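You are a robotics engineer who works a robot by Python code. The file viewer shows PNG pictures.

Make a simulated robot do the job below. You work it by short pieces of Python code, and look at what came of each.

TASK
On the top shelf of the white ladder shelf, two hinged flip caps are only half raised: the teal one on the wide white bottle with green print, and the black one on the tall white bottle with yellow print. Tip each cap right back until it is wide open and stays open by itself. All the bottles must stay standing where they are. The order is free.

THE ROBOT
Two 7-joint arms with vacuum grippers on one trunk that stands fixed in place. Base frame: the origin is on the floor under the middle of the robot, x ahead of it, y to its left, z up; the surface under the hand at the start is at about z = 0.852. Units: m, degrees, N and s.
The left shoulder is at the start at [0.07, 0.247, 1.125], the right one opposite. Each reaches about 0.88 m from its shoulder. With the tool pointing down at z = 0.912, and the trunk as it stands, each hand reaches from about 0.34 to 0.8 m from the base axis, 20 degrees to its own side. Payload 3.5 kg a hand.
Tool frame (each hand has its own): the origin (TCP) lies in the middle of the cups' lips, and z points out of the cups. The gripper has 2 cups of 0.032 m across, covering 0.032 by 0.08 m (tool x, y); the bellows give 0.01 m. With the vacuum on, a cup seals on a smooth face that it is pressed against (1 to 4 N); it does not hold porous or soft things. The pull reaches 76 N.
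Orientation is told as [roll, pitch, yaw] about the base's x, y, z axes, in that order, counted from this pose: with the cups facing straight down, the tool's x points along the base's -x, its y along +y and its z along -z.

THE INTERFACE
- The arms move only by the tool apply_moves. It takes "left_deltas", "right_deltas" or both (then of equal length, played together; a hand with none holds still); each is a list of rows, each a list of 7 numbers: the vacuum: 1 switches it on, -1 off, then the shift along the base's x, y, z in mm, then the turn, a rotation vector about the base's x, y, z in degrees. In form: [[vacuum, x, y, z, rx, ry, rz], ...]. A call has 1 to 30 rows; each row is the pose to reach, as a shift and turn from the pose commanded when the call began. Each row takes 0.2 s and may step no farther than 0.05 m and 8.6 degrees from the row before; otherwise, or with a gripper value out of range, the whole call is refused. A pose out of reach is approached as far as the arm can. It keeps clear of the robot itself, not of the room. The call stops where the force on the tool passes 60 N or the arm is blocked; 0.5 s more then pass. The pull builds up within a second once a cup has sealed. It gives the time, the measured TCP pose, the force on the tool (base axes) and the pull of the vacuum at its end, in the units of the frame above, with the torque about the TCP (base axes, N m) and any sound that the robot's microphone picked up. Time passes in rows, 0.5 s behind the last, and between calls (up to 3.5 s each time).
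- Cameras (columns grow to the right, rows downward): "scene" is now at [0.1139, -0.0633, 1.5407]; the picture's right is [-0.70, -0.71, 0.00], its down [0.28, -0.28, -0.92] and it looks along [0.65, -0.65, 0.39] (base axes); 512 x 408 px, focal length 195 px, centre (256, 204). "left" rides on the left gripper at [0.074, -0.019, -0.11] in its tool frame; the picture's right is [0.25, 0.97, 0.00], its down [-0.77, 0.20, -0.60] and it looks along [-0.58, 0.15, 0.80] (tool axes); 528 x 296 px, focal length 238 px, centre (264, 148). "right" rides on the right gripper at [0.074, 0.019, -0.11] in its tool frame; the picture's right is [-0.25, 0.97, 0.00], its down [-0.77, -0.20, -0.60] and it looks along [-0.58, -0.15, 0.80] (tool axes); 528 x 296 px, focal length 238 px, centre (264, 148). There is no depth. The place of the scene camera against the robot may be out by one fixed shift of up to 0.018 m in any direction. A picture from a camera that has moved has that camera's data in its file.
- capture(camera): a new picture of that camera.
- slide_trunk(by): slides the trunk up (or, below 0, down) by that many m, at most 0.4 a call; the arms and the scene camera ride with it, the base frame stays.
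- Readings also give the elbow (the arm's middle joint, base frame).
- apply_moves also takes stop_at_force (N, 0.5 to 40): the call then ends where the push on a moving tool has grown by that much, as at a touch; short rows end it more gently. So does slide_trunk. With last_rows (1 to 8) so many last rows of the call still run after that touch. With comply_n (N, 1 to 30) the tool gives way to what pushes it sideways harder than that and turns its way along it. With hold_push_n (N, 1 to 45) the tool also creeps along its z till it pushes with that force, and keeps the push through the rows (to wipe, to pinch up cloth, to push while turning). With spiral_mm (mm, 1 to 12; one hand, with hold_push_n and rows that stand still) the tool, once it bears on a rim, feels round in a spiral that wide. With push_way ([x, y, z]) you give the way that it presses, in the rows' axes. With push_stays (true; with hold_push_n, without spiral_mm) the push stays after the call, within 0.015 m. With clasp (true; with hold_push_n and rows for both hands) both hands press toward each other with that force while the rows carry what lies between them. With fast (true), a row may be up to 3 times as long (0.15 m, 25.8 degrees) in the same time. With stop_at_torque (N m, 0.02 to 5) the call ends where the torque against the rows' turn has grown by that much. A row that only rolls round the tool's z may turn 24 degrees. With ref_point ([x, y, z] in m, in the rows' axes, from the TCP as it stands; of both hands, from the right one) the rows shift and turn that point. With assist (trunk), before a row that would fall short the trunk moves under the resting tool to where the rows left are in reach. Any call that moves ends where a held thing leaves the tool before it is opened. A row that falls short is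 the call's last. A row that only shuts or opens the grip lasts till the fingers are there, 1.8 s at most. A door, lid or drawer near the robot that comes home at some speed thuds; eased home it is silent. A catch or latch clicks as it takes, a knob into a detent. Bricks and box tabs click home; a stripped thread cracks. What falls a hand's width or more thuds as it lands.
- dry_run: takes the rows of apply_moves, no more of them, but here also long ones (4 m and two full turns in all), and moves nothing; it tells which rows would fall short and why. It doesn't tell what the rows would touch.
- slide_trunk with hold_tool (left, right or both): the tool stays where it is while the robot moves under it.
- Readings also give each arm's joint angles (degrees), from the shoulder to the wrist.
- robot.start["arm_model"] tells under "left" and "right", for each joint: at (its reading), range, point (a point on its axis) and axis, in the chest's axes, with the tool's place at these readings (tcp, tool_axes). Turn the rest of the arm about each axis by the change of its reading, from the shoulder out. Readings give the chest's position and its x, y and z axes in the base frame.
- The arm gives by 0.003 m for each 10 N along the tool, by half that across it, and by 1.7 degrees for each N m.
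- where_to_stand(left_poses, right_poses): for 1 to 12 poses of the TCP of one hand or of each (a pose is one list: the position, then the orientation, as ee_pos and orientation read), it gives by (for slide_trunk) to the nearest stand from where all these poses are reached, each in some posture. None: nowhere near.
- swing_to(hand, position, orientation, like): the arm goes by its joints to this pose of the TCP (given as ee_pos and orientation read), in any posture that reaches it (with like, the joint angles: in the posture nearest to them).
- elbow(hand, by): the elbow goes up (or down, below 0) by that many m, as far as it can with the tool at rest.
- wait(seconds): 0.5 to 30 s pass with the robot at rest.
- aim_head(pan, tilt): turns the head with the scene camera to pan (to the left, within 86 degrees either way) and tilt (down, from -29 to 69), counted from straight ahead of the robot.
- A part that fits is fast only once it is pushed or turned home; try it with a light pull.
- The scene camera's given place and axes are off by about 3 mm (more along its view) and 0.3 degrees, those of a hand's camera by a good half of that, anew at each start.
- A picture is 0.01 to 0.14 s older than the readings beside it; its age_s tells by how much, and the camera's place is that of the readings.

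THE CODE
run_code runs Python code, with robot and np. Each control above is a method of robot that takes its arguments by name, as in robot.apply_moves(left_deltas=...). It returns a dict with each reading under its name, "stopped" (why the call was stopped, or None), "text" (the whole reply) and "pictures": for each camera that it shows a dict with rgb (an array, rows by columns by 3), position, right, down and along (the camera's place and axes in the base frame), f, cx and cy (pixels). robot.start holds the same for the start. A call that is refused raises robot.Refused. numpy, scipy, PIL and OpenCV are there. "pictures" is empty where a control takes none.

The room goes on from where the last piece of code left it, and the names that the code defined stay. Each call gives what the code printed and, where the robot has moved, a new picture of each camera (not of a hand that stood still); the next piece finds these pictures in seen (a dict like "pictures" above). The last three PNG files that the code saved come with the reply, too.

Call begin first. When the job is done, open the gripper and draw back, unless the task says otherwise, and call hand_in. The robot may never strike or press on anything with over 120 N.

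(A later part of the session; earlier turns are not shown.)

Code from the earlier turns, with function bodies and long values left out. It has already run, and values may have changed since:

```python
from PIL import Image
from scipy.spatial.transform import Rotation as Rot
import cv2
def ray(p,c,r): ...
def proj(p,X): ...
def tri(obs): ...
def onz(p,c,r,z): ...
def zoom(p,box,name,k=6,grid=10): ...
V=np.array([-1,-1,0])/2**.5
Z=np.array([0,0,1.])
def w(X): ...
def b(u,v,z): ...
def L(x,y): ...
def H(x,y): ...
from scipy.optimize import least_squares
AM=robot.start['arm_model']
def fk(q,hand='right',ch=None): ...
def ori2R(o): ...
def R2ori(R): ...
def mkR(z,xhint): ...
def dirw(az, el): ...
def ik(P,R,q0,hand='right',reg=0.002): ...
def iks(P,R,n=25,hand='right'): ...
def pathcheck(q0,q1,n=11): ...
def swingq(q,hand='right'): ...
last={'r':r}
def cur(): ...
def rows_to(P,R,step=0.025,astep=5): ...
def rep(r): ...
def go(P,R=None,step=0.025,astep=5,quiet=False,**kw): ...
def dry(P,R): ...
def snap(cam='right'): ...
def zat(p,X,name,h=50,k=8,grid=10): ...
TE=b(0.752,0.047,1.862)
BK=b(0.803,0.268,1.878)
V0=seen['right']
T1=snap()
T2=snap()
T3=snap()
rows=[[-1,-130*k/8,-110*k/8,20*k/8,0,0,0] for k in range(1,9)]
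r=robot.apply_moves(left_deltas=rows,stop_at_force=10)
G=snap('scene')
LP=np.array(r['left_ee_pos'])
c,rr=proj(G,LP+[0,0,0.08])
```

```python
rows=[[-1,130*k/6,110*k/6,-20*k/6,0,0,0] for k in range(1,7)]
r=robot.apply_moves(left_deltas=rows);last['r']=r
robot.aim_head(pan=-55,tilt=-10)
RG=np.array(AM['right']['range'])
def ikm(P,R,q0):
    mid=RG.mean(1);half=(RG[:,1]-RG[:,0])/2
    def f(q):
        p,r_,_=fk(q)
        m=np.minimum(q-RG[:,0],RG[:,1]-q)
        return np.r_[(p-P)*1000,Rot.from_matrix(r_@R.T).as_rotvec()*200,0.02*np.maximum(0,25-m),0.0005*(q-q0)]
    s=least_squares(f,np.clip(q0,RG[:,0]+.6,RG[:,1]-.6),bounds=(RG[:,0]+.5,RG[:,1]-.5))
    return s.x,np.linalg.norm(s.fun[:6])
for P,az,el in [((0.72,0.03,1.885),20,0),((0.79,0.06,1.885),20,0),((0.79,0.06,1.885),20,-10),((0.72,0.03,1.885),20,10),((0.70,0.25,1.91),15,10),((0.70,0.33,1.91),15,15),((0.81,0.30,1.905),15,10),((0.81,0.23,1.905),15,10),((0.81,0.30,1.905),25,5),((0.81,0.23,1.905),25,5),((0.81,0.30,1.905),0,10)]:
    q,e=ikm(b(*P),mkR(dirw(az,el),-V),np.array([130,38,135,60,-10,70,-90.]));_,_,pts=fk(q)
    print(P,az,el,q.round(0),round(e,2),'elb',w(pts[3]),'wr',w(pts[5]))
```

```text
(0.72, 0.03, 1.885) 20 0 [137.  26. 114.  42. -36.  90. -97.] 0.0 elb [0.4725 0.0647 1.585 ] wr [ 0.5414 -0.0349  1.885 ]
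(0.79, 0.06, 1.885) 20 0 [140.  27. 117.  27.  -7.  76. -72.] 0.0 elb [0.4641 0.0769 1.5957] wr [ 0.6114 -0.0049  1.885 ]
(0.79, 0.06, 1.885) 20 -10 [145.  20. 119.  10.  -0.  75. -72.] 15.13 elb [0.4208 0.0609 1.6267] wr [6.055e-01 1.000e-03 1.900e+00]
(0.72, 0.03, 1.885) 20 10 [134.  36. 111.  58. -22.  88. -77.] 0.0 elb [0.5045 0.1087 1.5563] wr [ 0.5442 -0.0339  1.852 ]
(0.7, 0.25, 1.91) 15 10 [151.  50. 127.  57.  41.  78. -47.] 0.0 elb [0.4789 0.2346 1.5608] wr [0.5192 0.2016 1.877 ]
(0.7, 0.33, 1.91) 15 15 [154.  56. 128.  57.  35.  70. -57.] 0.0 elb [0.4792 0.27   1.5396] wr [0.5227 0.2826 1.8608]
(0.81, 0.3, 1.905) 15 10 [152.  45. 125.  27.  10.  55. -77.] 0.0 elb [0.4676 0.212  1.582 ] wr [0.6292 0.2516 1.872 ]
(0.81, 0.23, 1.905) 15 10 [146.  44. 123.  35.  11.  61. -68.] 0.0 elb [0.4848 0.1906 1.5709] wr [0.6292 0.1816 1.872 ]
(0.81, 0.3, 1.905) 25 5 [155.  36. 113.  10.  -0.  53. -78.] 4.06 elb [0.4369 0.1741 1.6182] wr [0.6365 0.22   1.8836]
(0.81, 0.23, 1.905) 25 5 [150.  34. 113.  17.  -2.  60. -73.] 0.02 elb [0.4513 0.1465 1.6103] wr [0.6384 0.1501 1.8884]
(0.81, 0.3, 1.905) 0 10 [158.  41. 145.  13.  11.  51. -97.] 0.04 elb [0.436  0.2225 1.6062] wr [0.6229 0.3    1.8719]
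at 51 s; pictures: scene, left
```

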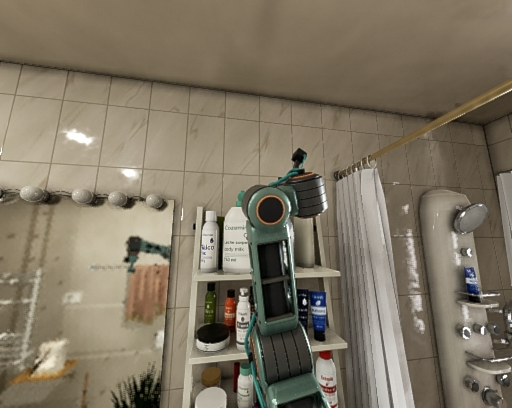

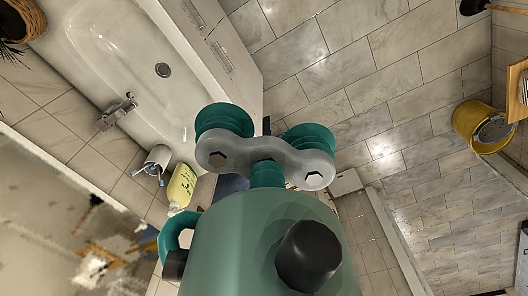

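```python
def sw(P,R,q0=None,check=True,doit=True):
    qc=np.array(last['r']['right_joint angles'])
    q,e=ikm(P,R,qc if q0 is None else np.array(q0,float));print('ik',q.round(0),round(e,2))
    assert e<0.5
    if check: pathcheck(qc,q,6)
    if doit:
        r=robot.swing_to(hand='right',position=list(map(float,P)),orientation=R2ori(R).tolist(),like=q.tolist());last['r']=r;rep(r)
    return q
sw(b(0.66,0.22,1.92),mkR(dirw(15,18),-V),[145,48,127,65,20,78,-60],doit=False)
```

```text
ik [150.  52. 126.  68.  47.  79. -36.] 0.0
0.0 elb [0.5154 0.0961 1.5403] wr [0.4659 0.1327 1.8133] tcp [0.647  0.101  1.8611]
0.2 elb [0.5104 0.1252 1.5493] wr [0.4495 0.146  1.8504] tcp [0.6336 0.1467 1.8975]
0.4 elb [0.5045 0.1543 1.555 ] wr [0.4426 0.1501 1.876 ] tcp [0.6229 0.1776 1.9291]
0.6 elb [0.4981 0.1831 1.5573] wr [0.4478 0.1516 1.887 ] tcp [0.6223 0.1954 1.948 ]
0.8 elb [0.4915 0.2111 1.5563] wr [0.4637 0.1577 1.882 ] tcp [0.6355 0.2066 1.9467]
1.0 elb [0.4849 0.2381 1.552 ] wr [0.4854 0.1733 1.8613] tcp [0.66 0.22 1.92]
at 51 s; pictures: none, as the robot has not moved
```

```python
sw(b(0.66,0.22,1.92),mkR(dirw(15,18),-V),[145,48,127,65,20,78,-60],check=False)
B1=snap()
go(b(0.71,0.33,1.915),mkR(dirw(15,15),-V),stop_at_force=8);B2=snap()
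print(zat(B1,BK,'a.png'),zat(B2,BK,'b.png'))
Image.fromarray(B1['rgb']).save('c.png')
```

```text
ik [150.  52. 126.  68.  47.  79. -36.] 0.0
stop None tcp [0.6609 0.2193 1.9203] z [0.9183 0.2466 0.3096] F [0.7, 0.0, 0.2] q [149.8, 51.8, 125.9, 68.4, 46.9, 78.8, -35.7] elb [0.4868 0.2409 1.554 ] chz 1.3351
stop None tcp [0.7089 0.3315 1.9136] z [0.9348 0.2453 0.2567] F [0.1, 0.1, -0.1] q [160.8, 55.6, 117.2, 52.1, 39.5, 64.8, -49.3] elb [0.4657 0.2763 1.5527] chz 1.3351
(143, 48) (84, -58)
at 59 s; pictures: scene, right, a.png, b.png, c.png
```

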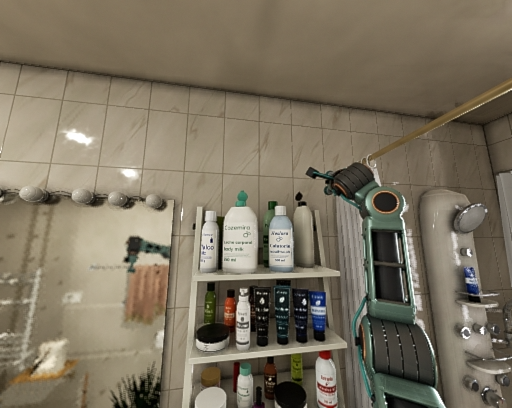

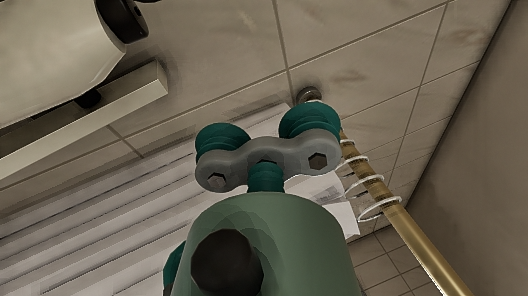

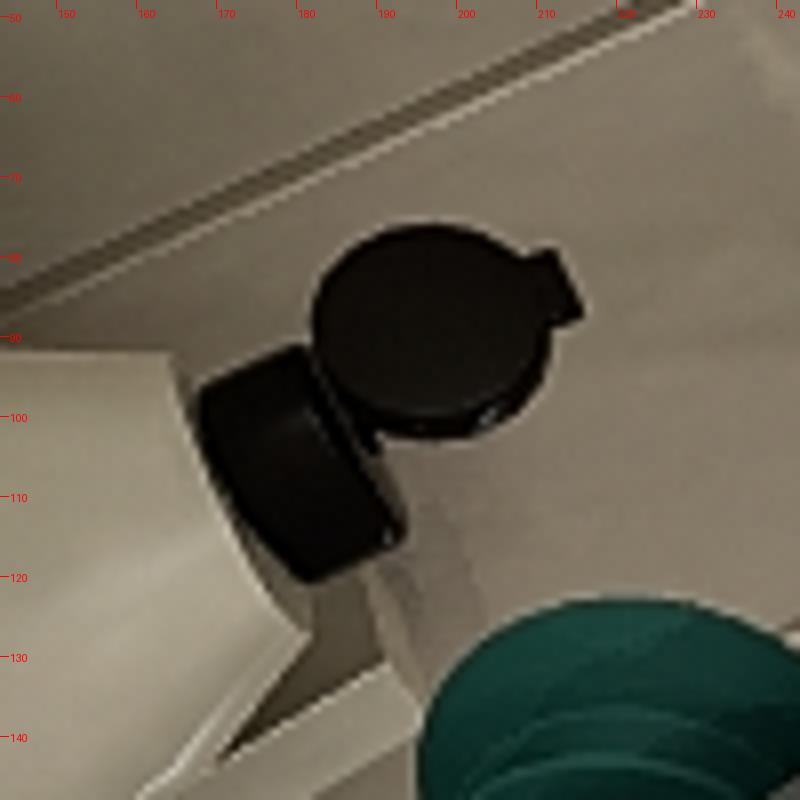

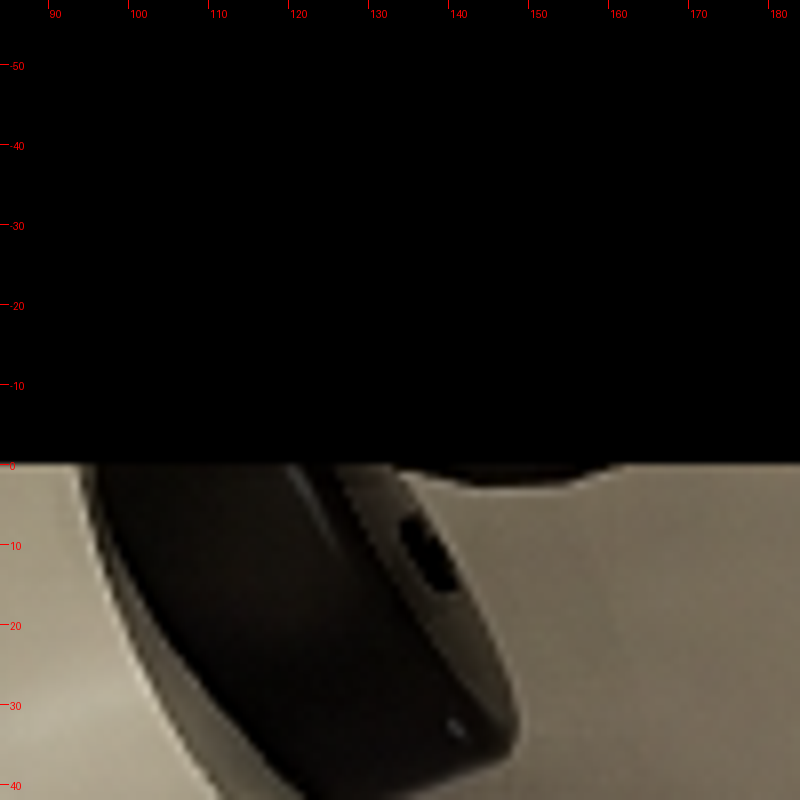

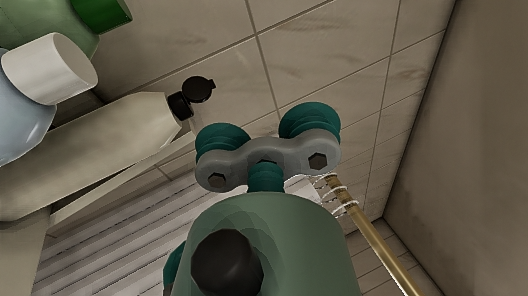

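```python
go(b(0.72,0.32,1.90),mkR(dirw(-8,15),-V),stop_at_force=8);B3=snap()
go(b(0.74,0.27,1.92),mkR(dirw(5,12),-V),stop_at_force=8);B4=snap()
print(zat(B3,BK,'a.png'),zat(B4,BK,'b.png'))
Image.fromarray(B3['rgb']).save('c.png')
```

```text
stop None tcp [0.722  0.3176 1.9002] z [ 0.9567 -0.127   0.2621] F [0.0, 0.1, -0.3] q [164.0, 53.3, 131.0, 38.5, 57.9, 52.4, -51.5] elb [0.4483 0.2868 1.5667] chz 1.3351
stop None tcp [0.74   0.2698 1.9214] z [0.9748 0.0851 0.2062] F [0.2, 0.1, -0.8] q [159.3, 49.0, 120.5, 41.0, 44.3, 59.6, -47.8] elb [0.4559 0.2489 1.581 ] chz 1.3351
(143, -5) (141, 52)
at 64 s; pictures: scene, right, a.png, b.png, c.png
```

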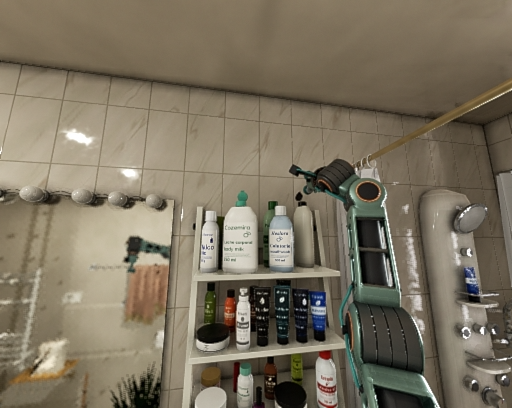

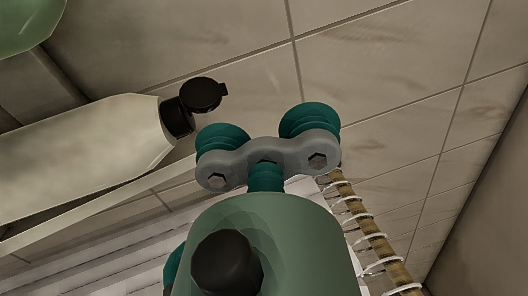

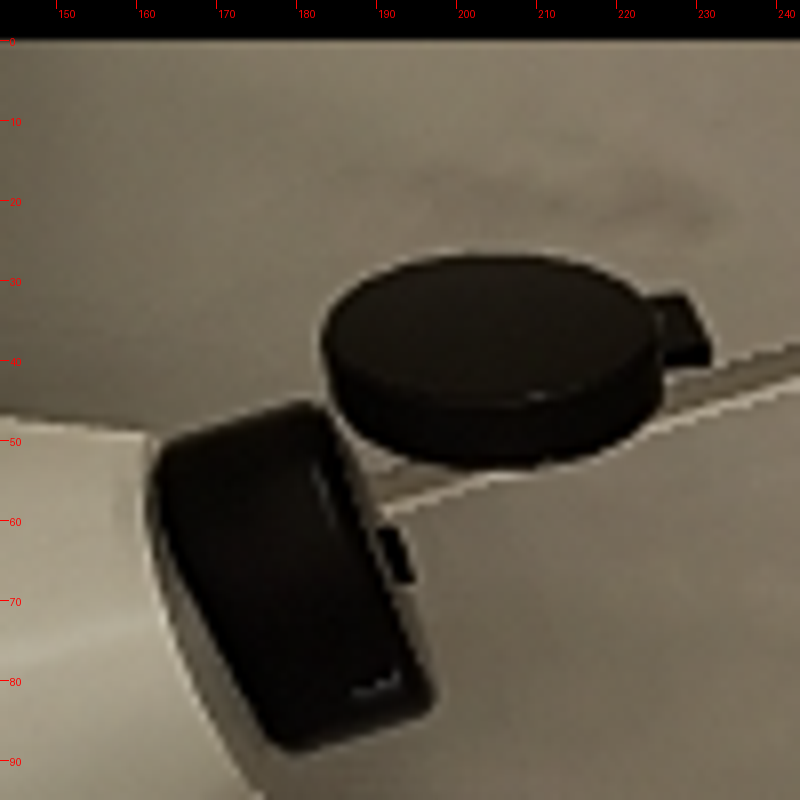

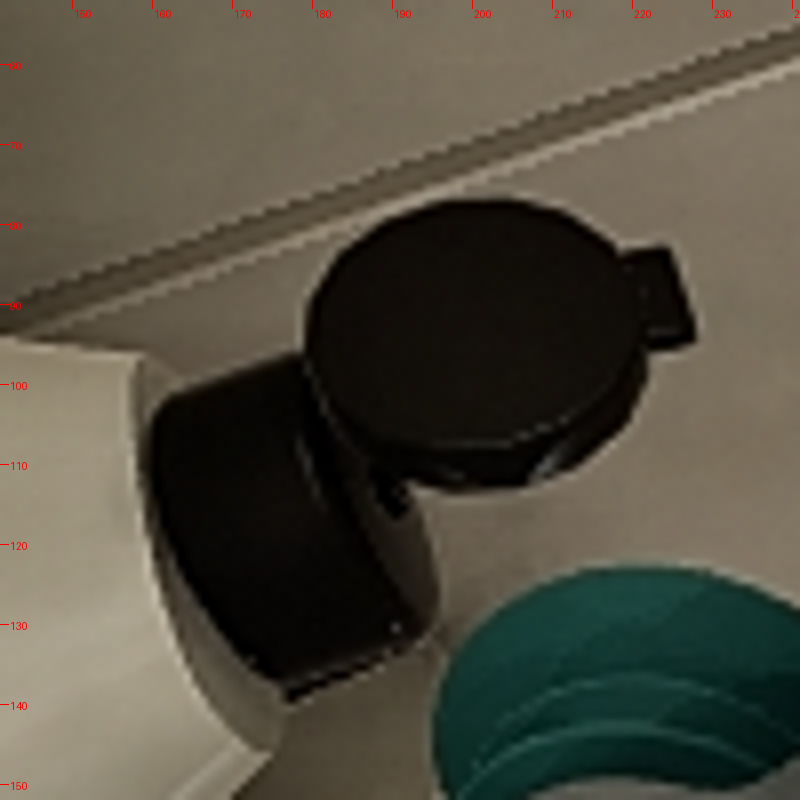

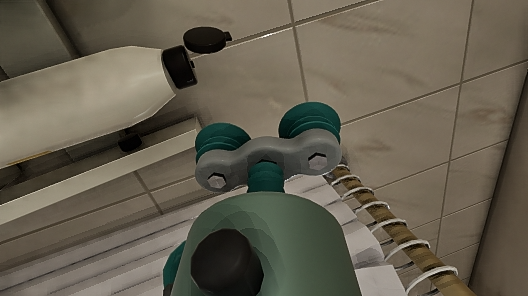

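```python
from scipy.spatial import ConvexHull
from PIL import ImageDraw
ang=np.linspace(0,2*np.pi,40,endpoint=False)
# params: u,v,ztop,r,hb,phi,theta,t,hr,hz,tabl,tabw,tab0,tab1
def parts(x):
    u,v,zt,r_,hb,phi,th,t,hr,hz,tl,tw,t0,t1=x
    C=b(u,v,zt);h=dirw(phi,0);s=np.cross(Z,h)
    circ=r_*(np.outer(np.cos(ang),h)+np.outer(np.sin(ang),s))
    base=np.vstack([C+circ,C+circ-hb*Z])
    Hn=C+h*(r_+hr)+Z*hz
    Rr=Rot.from_rotvec(s*np.radians(th))
    lid=np.vstack([C+circ+Z*0.0005,C+circ+Z*t])
    tab=np.array([C-h*a+s*c+Z*d for a in (r_-0.002,r_+tl) for c in (-tw/2,tw/2) for d in (t0,t1)])
    return [base,Rr.apply(lid-Hn)+Hn,Rr.apply(tab-Hn)+Hn],Hn
def projs(p,X):
    d=X-p['position'];z=d@p['along']
    return np.c_[p['cx']+p['f']*(d@p['right'])/z,p['cy']+p['f']*(d@p['down'])/z]
def sdist(p,x,pts):
    ds=[]
    for X in parts(x)[0]:
        eq=ConvexHull(projs(p,X)).equations
        ds.append((pts@eq[:,:2].T+eq[:,2]).max(1))
    return np.min(ds,0)
def contour(p,X,kind,h=48,excl=None):
    c,r_=proj(p,X);x0=max(0,int(c)-h);y0=max(0,int(r_)-h)
    a=p['rgb'][y0:int(r_)+h,x0:int(c)+h].astype(np.float32)
    k=4;a=cv2.resize(a,None,fx=k,fy=k,interpolation=cv2.INTER_CUBIC)
    if kind=='black': m=(a.max(2)<58)&(a[...,1]-a[...,0]<6)
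    else: m=(a[...,1]-a[...,0]>20)
    cs,_=cv2.findContours(m.astype(np.uint8),cv2.RETR_EXTERNAL,cv2.CHAIN_APPROX_NONE)
    cs=[c_[:,0] for c_ in cs if cv2.contourArea(c_)>800]
    pts=np.vstack(cs)[::3].astype(float)
    ok=(pts[:,0]>2)&(pts[:,1]>2)&(pts[:,0]<m.shape[1]-3)&(pts[:,1]<m.shape[0]-3)
    pts=(pts[ok]+0.5)/k+[x0,y0]
    # drop points on the gripper
    return np.array([q for q in pts if not GM[min(295,int(q[1])),min(527,int(q[0]))]]) if p['rgb'].shape[0]==296 else pts
GM=np.zeros((296,528),np.uint8)
cv2.fillPoly(GM,[np.array([(193,140),(198,127),(210,120),(228,119),(245,126),(254,135),(276,133),(277,117),(290,103),(310,98),(328,103),(341,116),(345,160),(335,178),(330,200),(365,295),(160,295),(165,245),(190,210),(200,190)])],1)
def fit(views,x0,free,kind,X):
    cp=[contour(p,X,kind) for p in views]
    x0=np.array(x0,float);sc=np.array([1e-3]*5+[2,2]+[1e-3]*7)
    def full(y): x=x0.copy();x[free]+=y*sc[free];return x
    def f(y): x=full(y);return np.concatenate([sdist(p,x,c) for p,c in zip(views,cp)]+[0.05*y])
    y=np.zeros(len(free))
    for fs in (4,1.5,0.6): y=least_squares(f,y,loss='cauchy',f_scale=fs,diff_step=None,x_scale=1).x
    x=full(y);print('fit',np.round(x,4).tolist(),'med',[round(float(np.median(abs(sdist(p,x,c)))),2) for p,c in zip(views,cp)])
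    return x
def overlay(views,x,X,name,h=45,k=5):
    out=[]
    for p in views:
        c,r_=proj(p,X);x0=int(c)-h;y0=int(r_)-h
        im=Image.fromarray(p['rgb']).crop((x0,y0,x0+2*h,y0+2*h)).resize((2*h*k,2*h*k),Image.BICUBIC);d=ImageDraw.Draw(im)
        for P in parts(x)[0]:
            q=projs(p,P);q=q[ConvexHull(q).vertices];q=(q-[x0,y0])*k
            d.line([tuple(a) for a in np.vstack([q,q[:1]])],fill=(255,0,0))
        out.append(np.array(im))
    while len(out)%3 and len(out)>3: out.append(out[0]*0)
    Image.fromarray(np.vstack([np.hstack(out[i:i+3]) for i in range(0,len(out),3)])).save(name)
xb0=[0.803,0.275,1.866,0.015,0.014,-100,70,0.006,0.0,0.0,0.005,0.01,0.003,0.006]
BV=[B1,B3,B4,V0,T1,T2]
xb=fit(BV,xb0,list(range(7)),'black',BK)
xb=fit(BV,xb,list(range(14)),'black',BK)
overlay(BV,xb,BK,'a.png')
xt0=[0.752,0.045,1.85,0.016,0.016,25,70,0.006,0.0,0.0,0.005,0.01,0.003,0.006]
TV=[T1,T2,T3,V0]
xt=fit(TV,xt0,list(range(7)),'teal',TE)
xt=fit(TV,xt,list(range(14)),'teal',TE)
overlay(TV[:2]+[V0],xt,TE,'b.png')
```

```text
fit [0.8114, 0.2813, 1.8688, 0.0156, 0.0181, -113.9299, 80.3983, 0.006, 0.0, 0.0, 0.005, 0.01, 0.003, 0.006] med [3.16, 1.03, 1.27, 0.66, 0.32, 0.78]
fit [0.8116, 0.2814, 1.867, 0.0156, 0.0163, -112.7854, 82.9811, 0.007, 0.0006, 0.002, 0.0056, 0.0098, 0.0022, 0.0055] med [3.02, 1.18, 0.98, 0.77, 0.38, 0.66]
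fit [0.7432, 0.0469, 1.849, 0.0163, 0.0172, 23.9003, 78.1652, 0.006, 0.0, 0.0, 0.005, 0.01, 0.003, 0.006] med [0.36, 0.25, 0.43, 0.79]
fit [0.7419, 0.0469, 1.8463, 0.0165, 0.0143, 21.9311, 79.3396, 0.0043, 0.0025, 0.0006, 0.004, 0.0115, 0.0031, 0.0037] med [0.19, 0.21, 0.26, 0.71]
at 64 s; pictures: a.png, b.png
```

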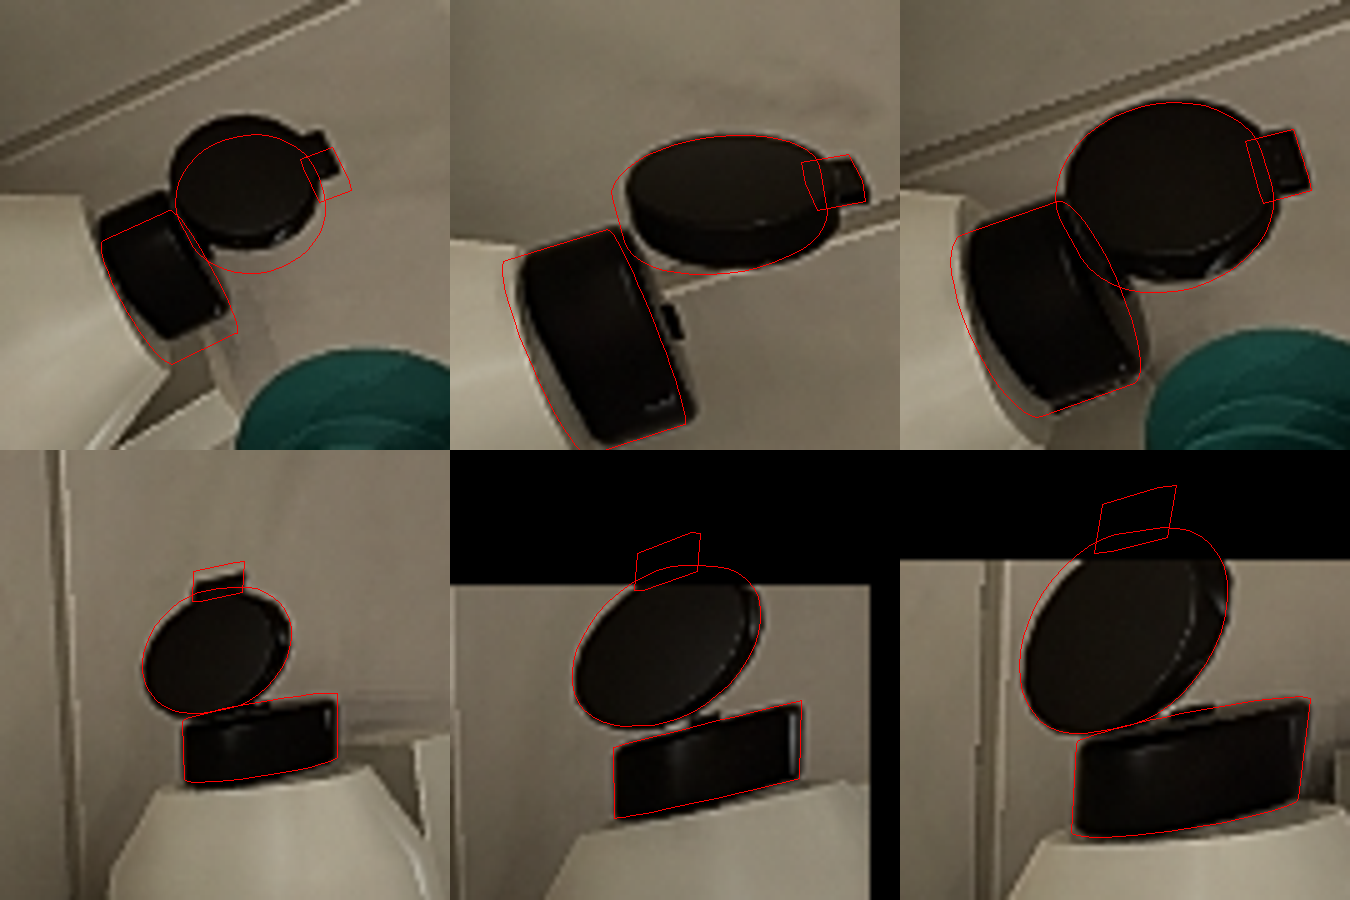

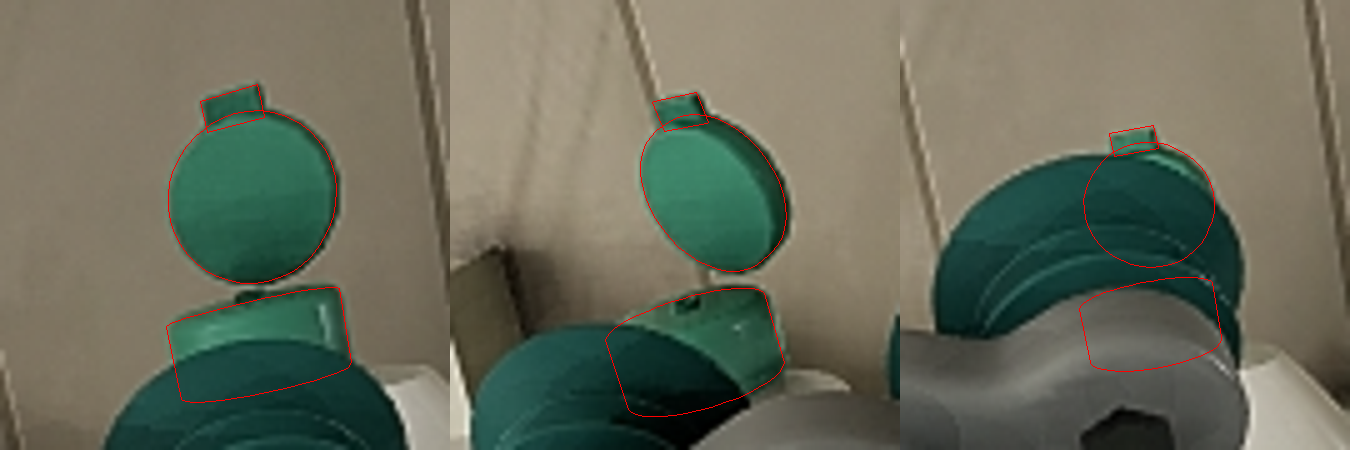

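```python
def adj(p,m,s=(0,0)):
    A=np.array([p['right'],p['down'],p['along']]).T
    A2=A@Rot.from_rotvec(np.radians(m[3:6])).as_matrix()
    q=dict(p);q['position']=p['position']+A@m[:3]*1e-3;q['right'],q['down'],q['along']=A2.T
    q['cx']=p['cx']+s[0];q['cy']=p['cy']+s[1];return q
def fitall(sets,m0=np.zeros(6)):
    sc=np.array([1e-3]*5+[2,2]+[1e-3]*7)
    cps=[[contour(p,X,k) for p in vs] for vs,x0,k,X in sets]
    nv=sum(len(s[0]) for s in sets);ns=len(sets)
    def un(y): return y[:6]*[1.5,1.5,1.5,.2,.2,.2],[np.array(s[1])+y[6+14*i:20+14*i]*sc for i,s in enumerate(sets)],y[6+14*ns:].reshape(-1,2)
    def f(y):
        m,xs,sh=un(y);o=[];j=0
        for (vs,_,_,_),x,cp in zip(sets,xs,cps):
            for p,c in zip(vs,cp):
                d=sdist(adj(p,m,sh[j]),x,c[::2]);j+=1
                o.append(0.5*np.sign(d)*np.sqrt(np.log1p((d/0.6)**2)))
        return np.concatenate(o+[y[:6],0.1*y[6:6+14*ns],sh.ravel()/0.8])
    y=least_squares(f,np.zeros(6+14*ns+2*nv),max_nfev=25).x
    return un(y)
m,xs,sh=fitall([(BV,xb,'black',BK),([T1,T2,V0],xt,'teal',TE)])
print(m.round(2));print(np.round(xs,4).tolist());print(sh.round(1).tolist())
overlay([adj(p,m,s) for p,s in zip(BV,sh)],xs[0],BK,'a.png')
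print([p['age_s'] for p in BV])
```

```text
[-1.19 -0.34  0.84 -0.12 -0.05 -0.2 ]
[[0.8163, 0.2818, 1.8666, 0.0157, 0.0165, -113.455, 77.9797, 0.0063, 0.0016, 0.0009, 0.0042, 0.0107, 0.0034, 0.0057], [0.7422, 0.045, 1.8464, 0.0165, 0.0143, 22.2811, 78.6671, 0.0049, 0.0022, 0.0008, 0.004, 0.0112, 0.0032, 0.0047]]
[[-1.7, -1.7], [0.9, -0.2], [0.3, 1.2], [-0.0, 0.7], [0.8, -0.5], [-0.2, 0.3], [-0.0, -0.4], [0.2, 0.2], [-0.2, 0.4]]
[0.045, 0.043, 0.022, 0.042, 0.033, 0.036]
at 64 s; pictures: a.png
```

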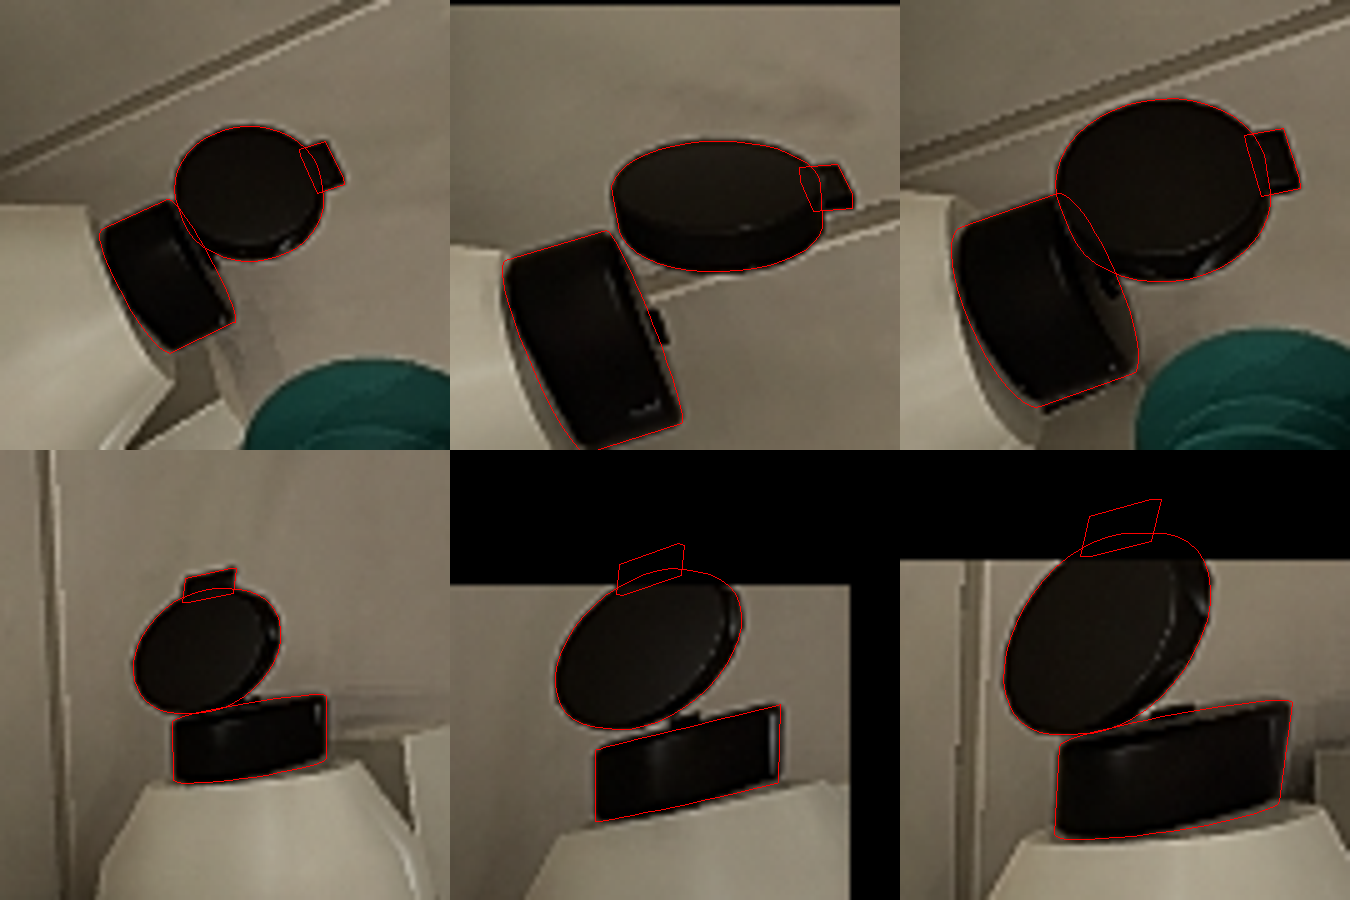

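```python
xb,xt=xs[0].copy(),xs[1].copy();MM=m.copy()
go(b(0.67,0.22,1.92),mkR(dirw(15,15),-V),stop_at_force=8)
r=robot.slide_trunk(by=0.007);last['r']=r;CH=np.array(r['chest position']);print(CH,r['trunk travel left (down, up)'])
Ht=parts(xt)[1];ht=dirw(xt[5],0)
RT=mkR(dirw(22,10),-V);RT=np.array([-np.cross(dirw(22,0),-Z)*0+np.cross(Z,dirw(22,0)),np.zeros(3),dirw(22,10)]).T;RT[:,1]=np.cross(RT[:,2],RT[:,0])
print([w(RT[:,i]) for i in range(3)])
def tpose(a,z): return Ht+ht*a+Z*z+RT[:,1]*0.040   # lower lip point at (a,z) from hinge
for a,z in [(-0.04,0.03),(-0.006,0.029),(0.015,0.025),(0.027,0.01)]:
    q,e=ikm(tpose(a,z),RT,np.array([137,30,114,50,-20,85,-80.]));print(w(tpose(a,z)),q.round(0),round(e,2))
sw(tpose(-0.07,0.035),RT,[137,30,114,50,-20,85,-80.],doit=False)
```

```text
stop None tcp [0.6686 0.2217 1.9193] z [0.9334 0.2454 0.2616] F [-0.3, -0.9, 0.0] q [152.5, 50.2, 123.8, 63.5, 51.2, 78.4, -32.7] elb [0.477  0.2352 1.5643] chz 1.3352
[8.000e-04 1.100e-03 1.341e+00] [-0.838, 0.002]
[array([ 0.3746, -0.9272,  0.    ]), array([-0.161 , -0.065 ,  0.9848]), array([0.9131, 0.3689, 0.1736])]
[0.716  0.0343 1.9165] [138.  32. 109.  50. -21.  86. -80.] 0.0
[0.7474 0.0472 1.9155] [137.  32. 112.  44. -19.  79. -80.] 0.0
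[0.7668 0.0552 1.9115] [137.  32. 113.  40. -18.  76. -79.] 0.0
[0.778  0.0597 1.8965] [134.  34. 114.  44. -19.  76. -79.] 0.0
ik [139.  31. 107.  53. -21.  90. -80.] 0.0
0.0 elb [0.476  0.2354 1.57  ] wr [0.4891 0.1749 1.8762] tcp [0.6664 0.2215 1.9261]
0.2 elb [0.4778 0.2086 1.5793] wr [0.4975 0.128  1.8917] tcp [0.6734 0.181  1.9404]
0.4 elb [0.4792 0.1808 1.586 ] wr [0.5046 0.0819 1.9006] tcp [0.6793 0.141  1.9466]
0.6 elb [0.48   0.1522 1.5902] wr [0.51   0.0371 1.9029] tcp [0.6838 0.1013 1.9451]
0.8 elb [0.48   0.1232 1.5918] wr [ 0.5134 -0.006   1.8988] tcp [0.6868 0.062  1.9365]
1.0 elb [0.4791 0.094  1.5909] wr [ 0.5147 -0.0471  1.8885] tcp [0.6882 0.0229 1.9215]
at 68 s; pictures: scene, right, left
```

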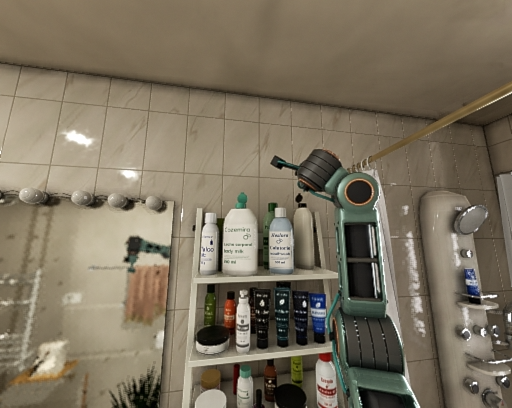

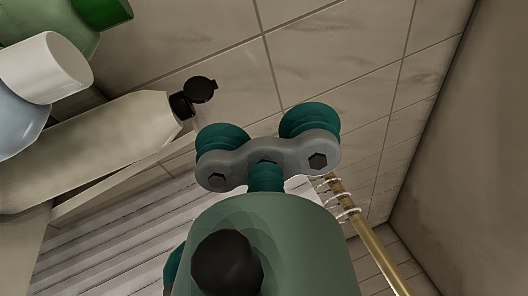

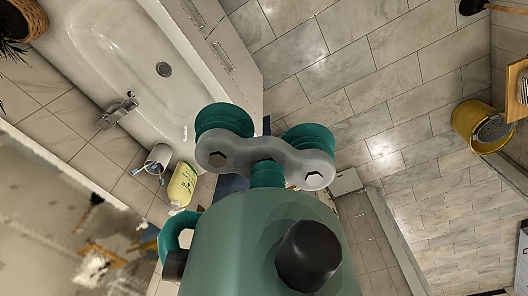

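```python
REF=seen['scene']
sw(tpose(-0.07,0.035),RT,[137,30,114,50,-20,85,-80.],check=False)
robot.wait(seconds=0.5);T4=snap()
go(tpose(-0.03,0.03),RT,step=0.008,stop_at_force=3);robot.wait(seconds=0.5);T5=snap()
overlay([adj(T4,MM),adj(T5,MM)],xt,TE,'a.png',h=60,k=6)
```

```text
ik [139.  31. 107.  53. -21.  90. -80.] 0.0
stop None tcp [0.6887 0.0218 1.9212] z [0.915  0.3641 0.1736] F [0.5, -0.5, -0.8] q [139.2, 31.2, 107.5, 52.9, -21.3, 90.0, -80.4] elb [0.4795 0.0962 1.5885] chz 1.342
stop None tcp [0.7268 0.0385 1.9162] z [0.9114 0.3738 0.1719] F [-0.6, -0.9, 0.1] q [137.8, 31.9, 109.7, 47.8, -19.5, 83.8, -79.2] elb [0.485  0.0948 1.5843] chz 1.342
at 73 s; pictures: scene, right, a.png
```

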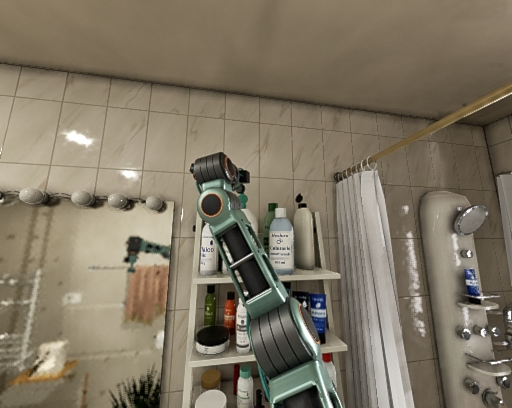

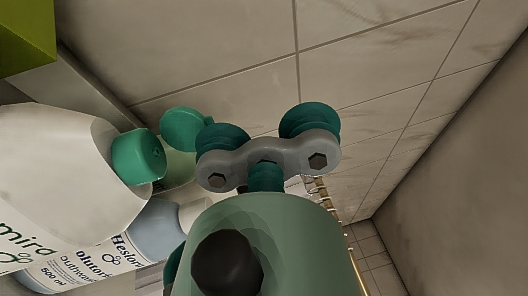

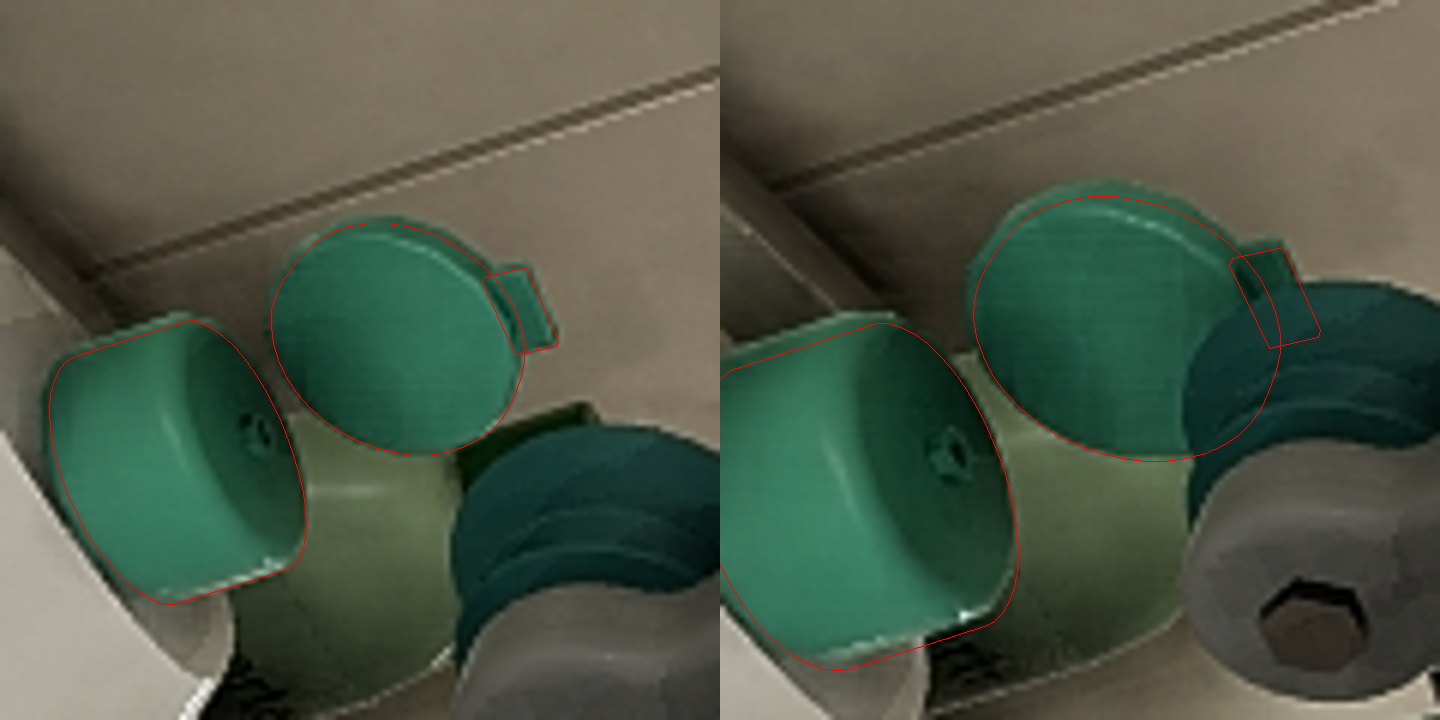

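```python
def withth(x,th): y=x.copy();y[6]=th;return y
def strip(views,x,X,name,ths=None,h=60,k=4):
    out=[]
    for i,p in enumerate(views):
        p=adj(p,MM)
        c,r_=proj(p,X);x0=int(c)-h;y0=int(r_)-h
        im=Image.fromarray(p['rgb']).crop((x0,y0,x0+2*h,y0+2*h)).resize((2*h*k,2*h*k),Image.BICUBIC);d=ImageDraw.Draw(im)
        for P in parts(withth(x,ths[i]) if ths else x)[0]:
            q=projs(p,P);q=q[ConvexHull(q).vertices];q=(q-[x0,y0])*k
            d.line([tuple(a) for a in np.vstack([q,q[:1]])],fill=(255,0,0))
        out.append(np.array(im))
    while len(out)%3 and len(out)>3: out.append(out[0]*0)
    Image.fromarray(np.vstack([np.hstack(out[i:i+3]) for i in range(0,len(out),3)])).save(name)
def still():
    r=robot.wait(seconds=0.5);last['r']=r;return snap(),r['right_wrist_force']
vs=[]
for a,z in [(-0.010,0.029),(-0.003,0.029),(0.003,0.029)]:
    go(tpose(a,z),RT,step=0.002,stop_at_force=2.5);p,F=still();vs.append(p);print(F)
strip(vs,xt,Ht+0.005*Z,'a.png',[79,85,96])
```

```text
stop None tcp [0.7424 0.0465 1.9164] z [0.9145 0.3661 0.1719] F [0.2, -0.4, -0.3] q [137.3, 31.9, 111.6, 45.1, -18.2, 80.5, -78.7] elb [0.488  0.0912 1.5838] chz 1.342
[0.5, -0.3, -0.9]
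stop None tcp [0.7494 0.0475 1.9153] z [0.911  0.3724 0.1771] F [0.0, -0.3, -0.1] q [137.0, 32.0, 111.4, 44.2, -18.1, 79.3, -78.2] elb [0.489  0.0932 1.5831] chz 1.342
[-0.1, -0.2, -0.3]
stop None tcp [0.756  0.0501 1.9141] z [0.9111 0.3722 0.1771] F [-0.3, -0.2, -0.1] q [137.0, 31.6, 111.8, 42.3, -17.4, 77.7, -77.8] elb [0.4839 0.0907 1.5817] chz 1.342
[0.6, -0.4, 0.7]
at 80 s; pictures: scene, right, a.png
```

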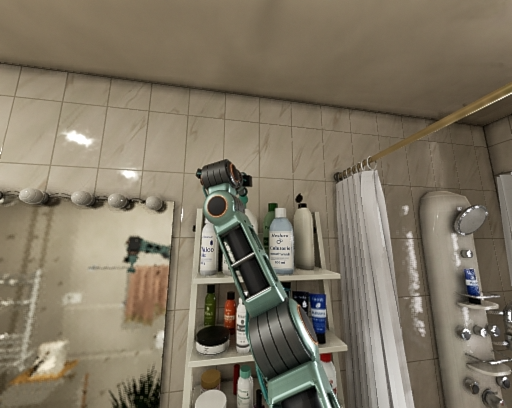

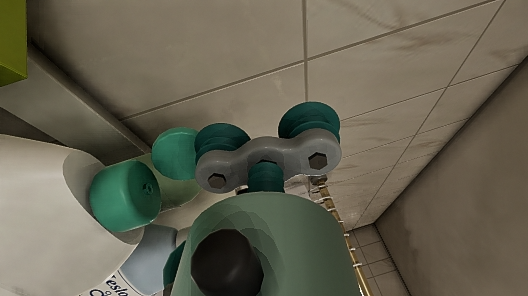

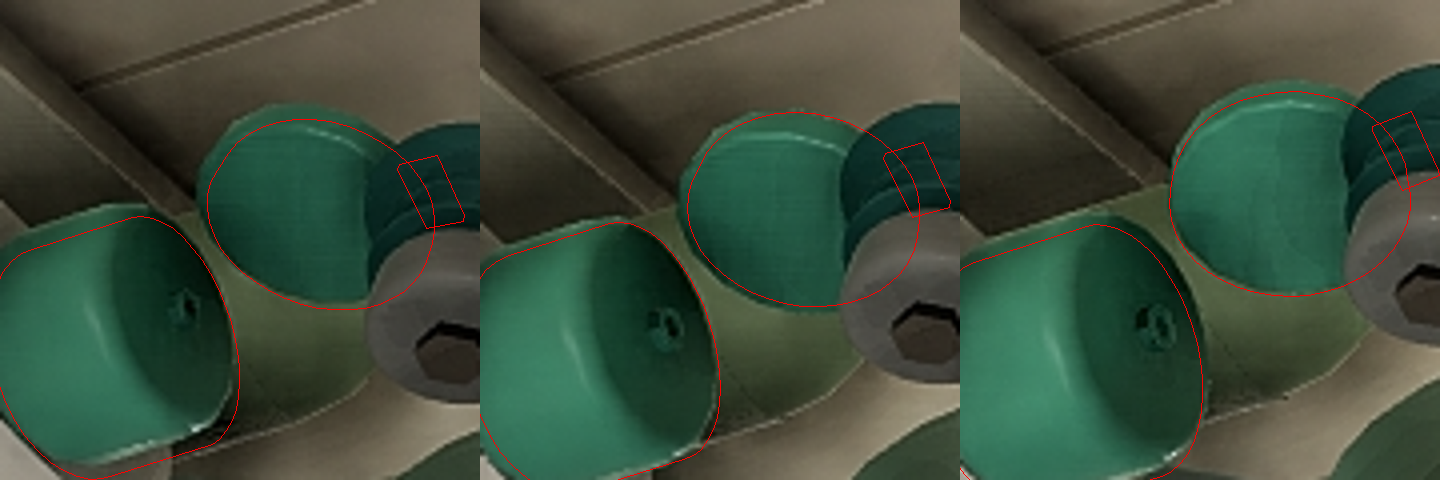

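```python
vs=[];ths=[108,119,130]
for th in ths:
    a,z=-0.029*np.cos(np.radians(th)),0.029*np.sin(np.radians(th))
    go(tpose(a,z),RT,step=0.002,stop_at_force=2.5);p,F=still();vs.append(p);print(F)
strip(vs,xt,Ht+0.005*Z,'a.png',ths)
```

```text
stop None tcp [0.7622 0.0545 1.9156] z [0.9149 0.3659 0.1702] F [1.1, 0.6, 0.2] q [137.2, 31.1, 113.0, 40.2, -16.3, 76.4, -77.7] elb [0.4854 0.0916 1.5845] chz 1.342
[-0.5, 0.3, -0.8]
stop None tcp [0.7661 0.055  1.9116] z [0.9124 0.3723 0.1702] F [-0.5, 0.3, 0.1] q [136.8, 31.6, 112.5, 40.6, -16.6, 76.4, -77.4] elb [0.488  0.0898 1.5834] chz 1.342
[0.3, 0.2, 0.5]
stop None tcp [0.769  0.056  1.9087] z [0.9106 0.3735 0.1771] F [1.3, 0.2, 0.5] q [136.3, 32.3, 112.5, 41.3, -16.8, 75.8, -77.1] elb [0.4912 0.0937 1.5797] chz 1.342
[0.1, 0.5, 0.8]
at 86 s; pictures: scene, right, a.png
```

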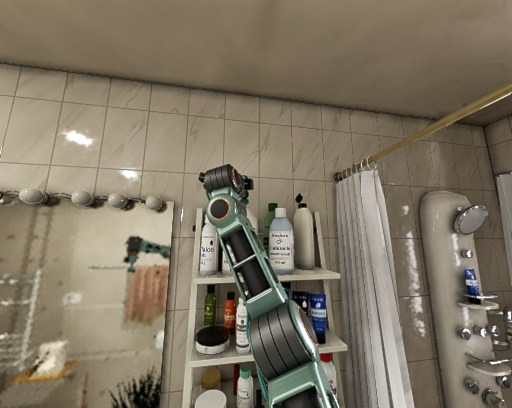

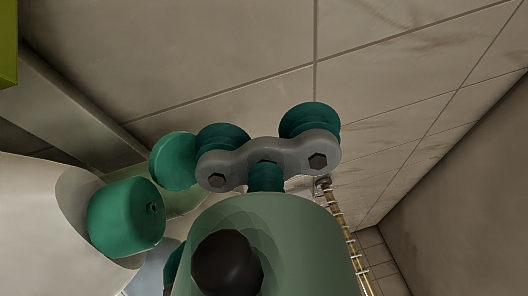

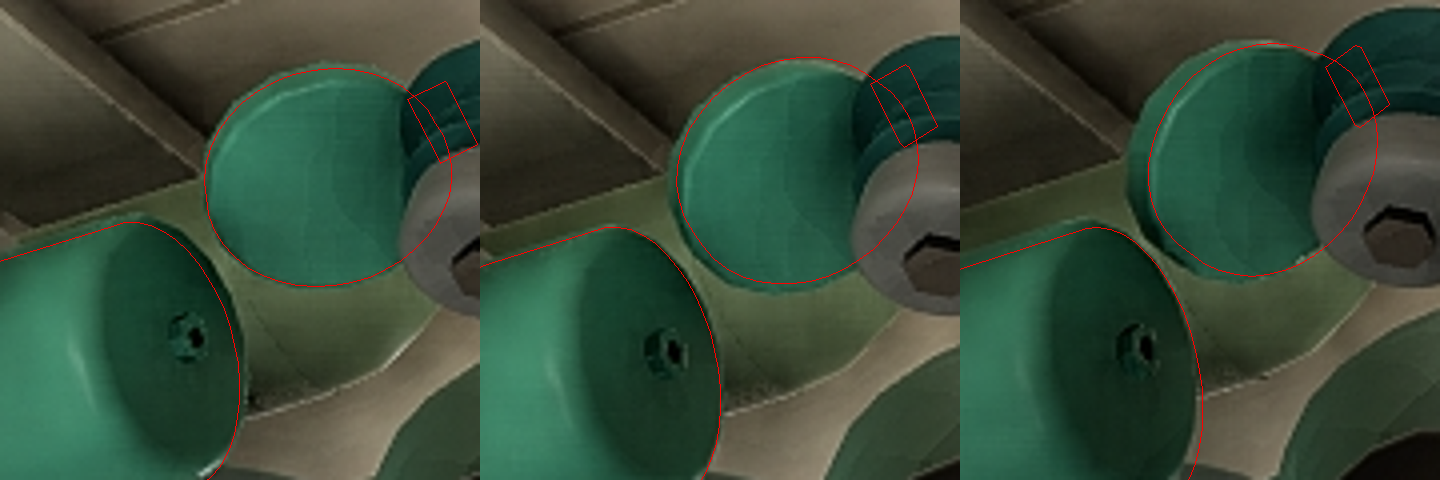

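```python
vs=[];ths=[137,144,151]
for th in ths:
    a,z=-0.029*np.cos(np.radians(th)),0.029*np.sin(np.radians(th))
    go(tpose(a,z),RT,step=0.0015,stop_at_force=2.0);p,F=still();vs.append(p);print(F)
strip(vs,xt,Ht+0.005*Z,'a.png',ths)
```

```text
stop None tcp [0.7732 0.0578 1.9058] z [0.9151 0.3623 0.1771] F [-0.9, 0.5, -0.1] q [135.8, 32.9, 113.3, 42.0, -16.5, 75.5, -77.2] elb [0.4941 0.0983 1.5764] chz 1.342
[0.4, -0.2, -0.4]
stop None tcp [0.776  0.0593 1.9039] z [0.9134 0.3706 0.1685] F [-0.4, -0.2, -0.4] q [135.8, 32.9, 112.8, 41.8, -16.6, 76.0, -77.1] elb [0.4915 0.0964 1.5774] chz 1.342
[0.1, -0.9, 0.3]
stop None tcp [0.7733 0.059  1.9021] z [0.9115 0.3705 0.1788] F [-0.6, 0.7, 1.8] q [135.3, 33.9, 112.6, 43.8, -17.1, 76.4, -77.0] elb [0.4956 0.0969 1.5724] chz 1.342
[0.1, 0.4, 1.3]
at 90 s; pictures: scene, right, a.png
```

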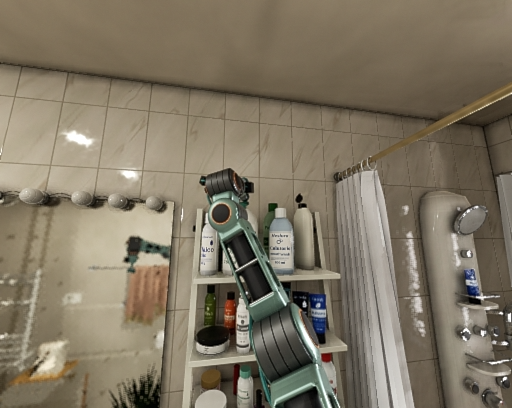

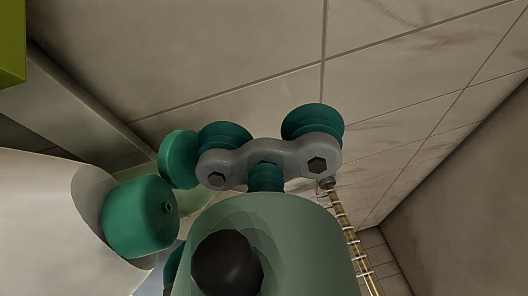

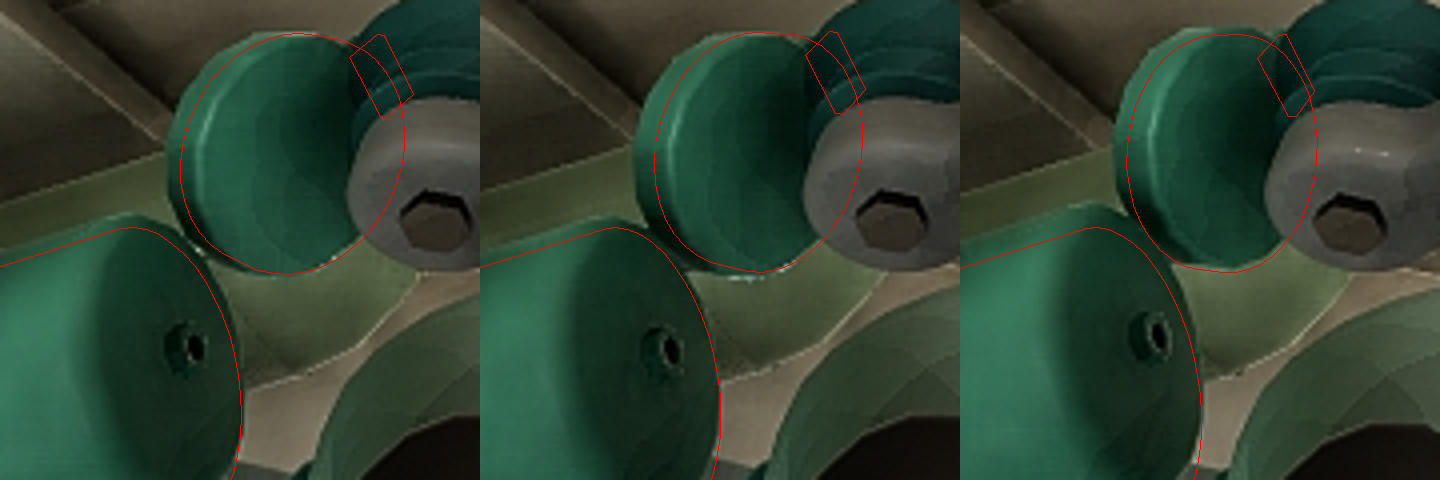

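```python
vs=[vs[-1]]
go(tpose(0.020,0.024),RT,step=0.002);p,F=still();vs.append(p);print(F)
go(tpose(-0.01,0.045),RT,step=0.005);robot.wait(seconds=2);p,F=still();vs.append(p);print(F)
strip(vs,xt,Ht+0.005*Z,'a.png',[148,148,148])
T6=p
```

```text
stop None tcp [0.7732 0.0569 1.9108] z [0.9128 0.3703 0.1719] F [-0.2, -0.2, -0.2] q [136.7, 31.6, 112.7, 39.4, -15.9, 75.1, -76.7] elb [0.4895 0.0932 1.5799] chz 1.342
[0.3, -0.1, 0.2]
stop None tcp [0.7432 0.0466 1.9306] z [0.9144 0.3657 0.1736] F [-0.4, -0.4, 0.2] q [139.3, 28.9, 111.7, 38.6, -15.1, 77.3, -76.8] elb [0.4712 0.0824 1.5967] chz 1.342
[-0.2, 0.0, 0.3]
at 97 s; pictures: scene, right, a.png
```

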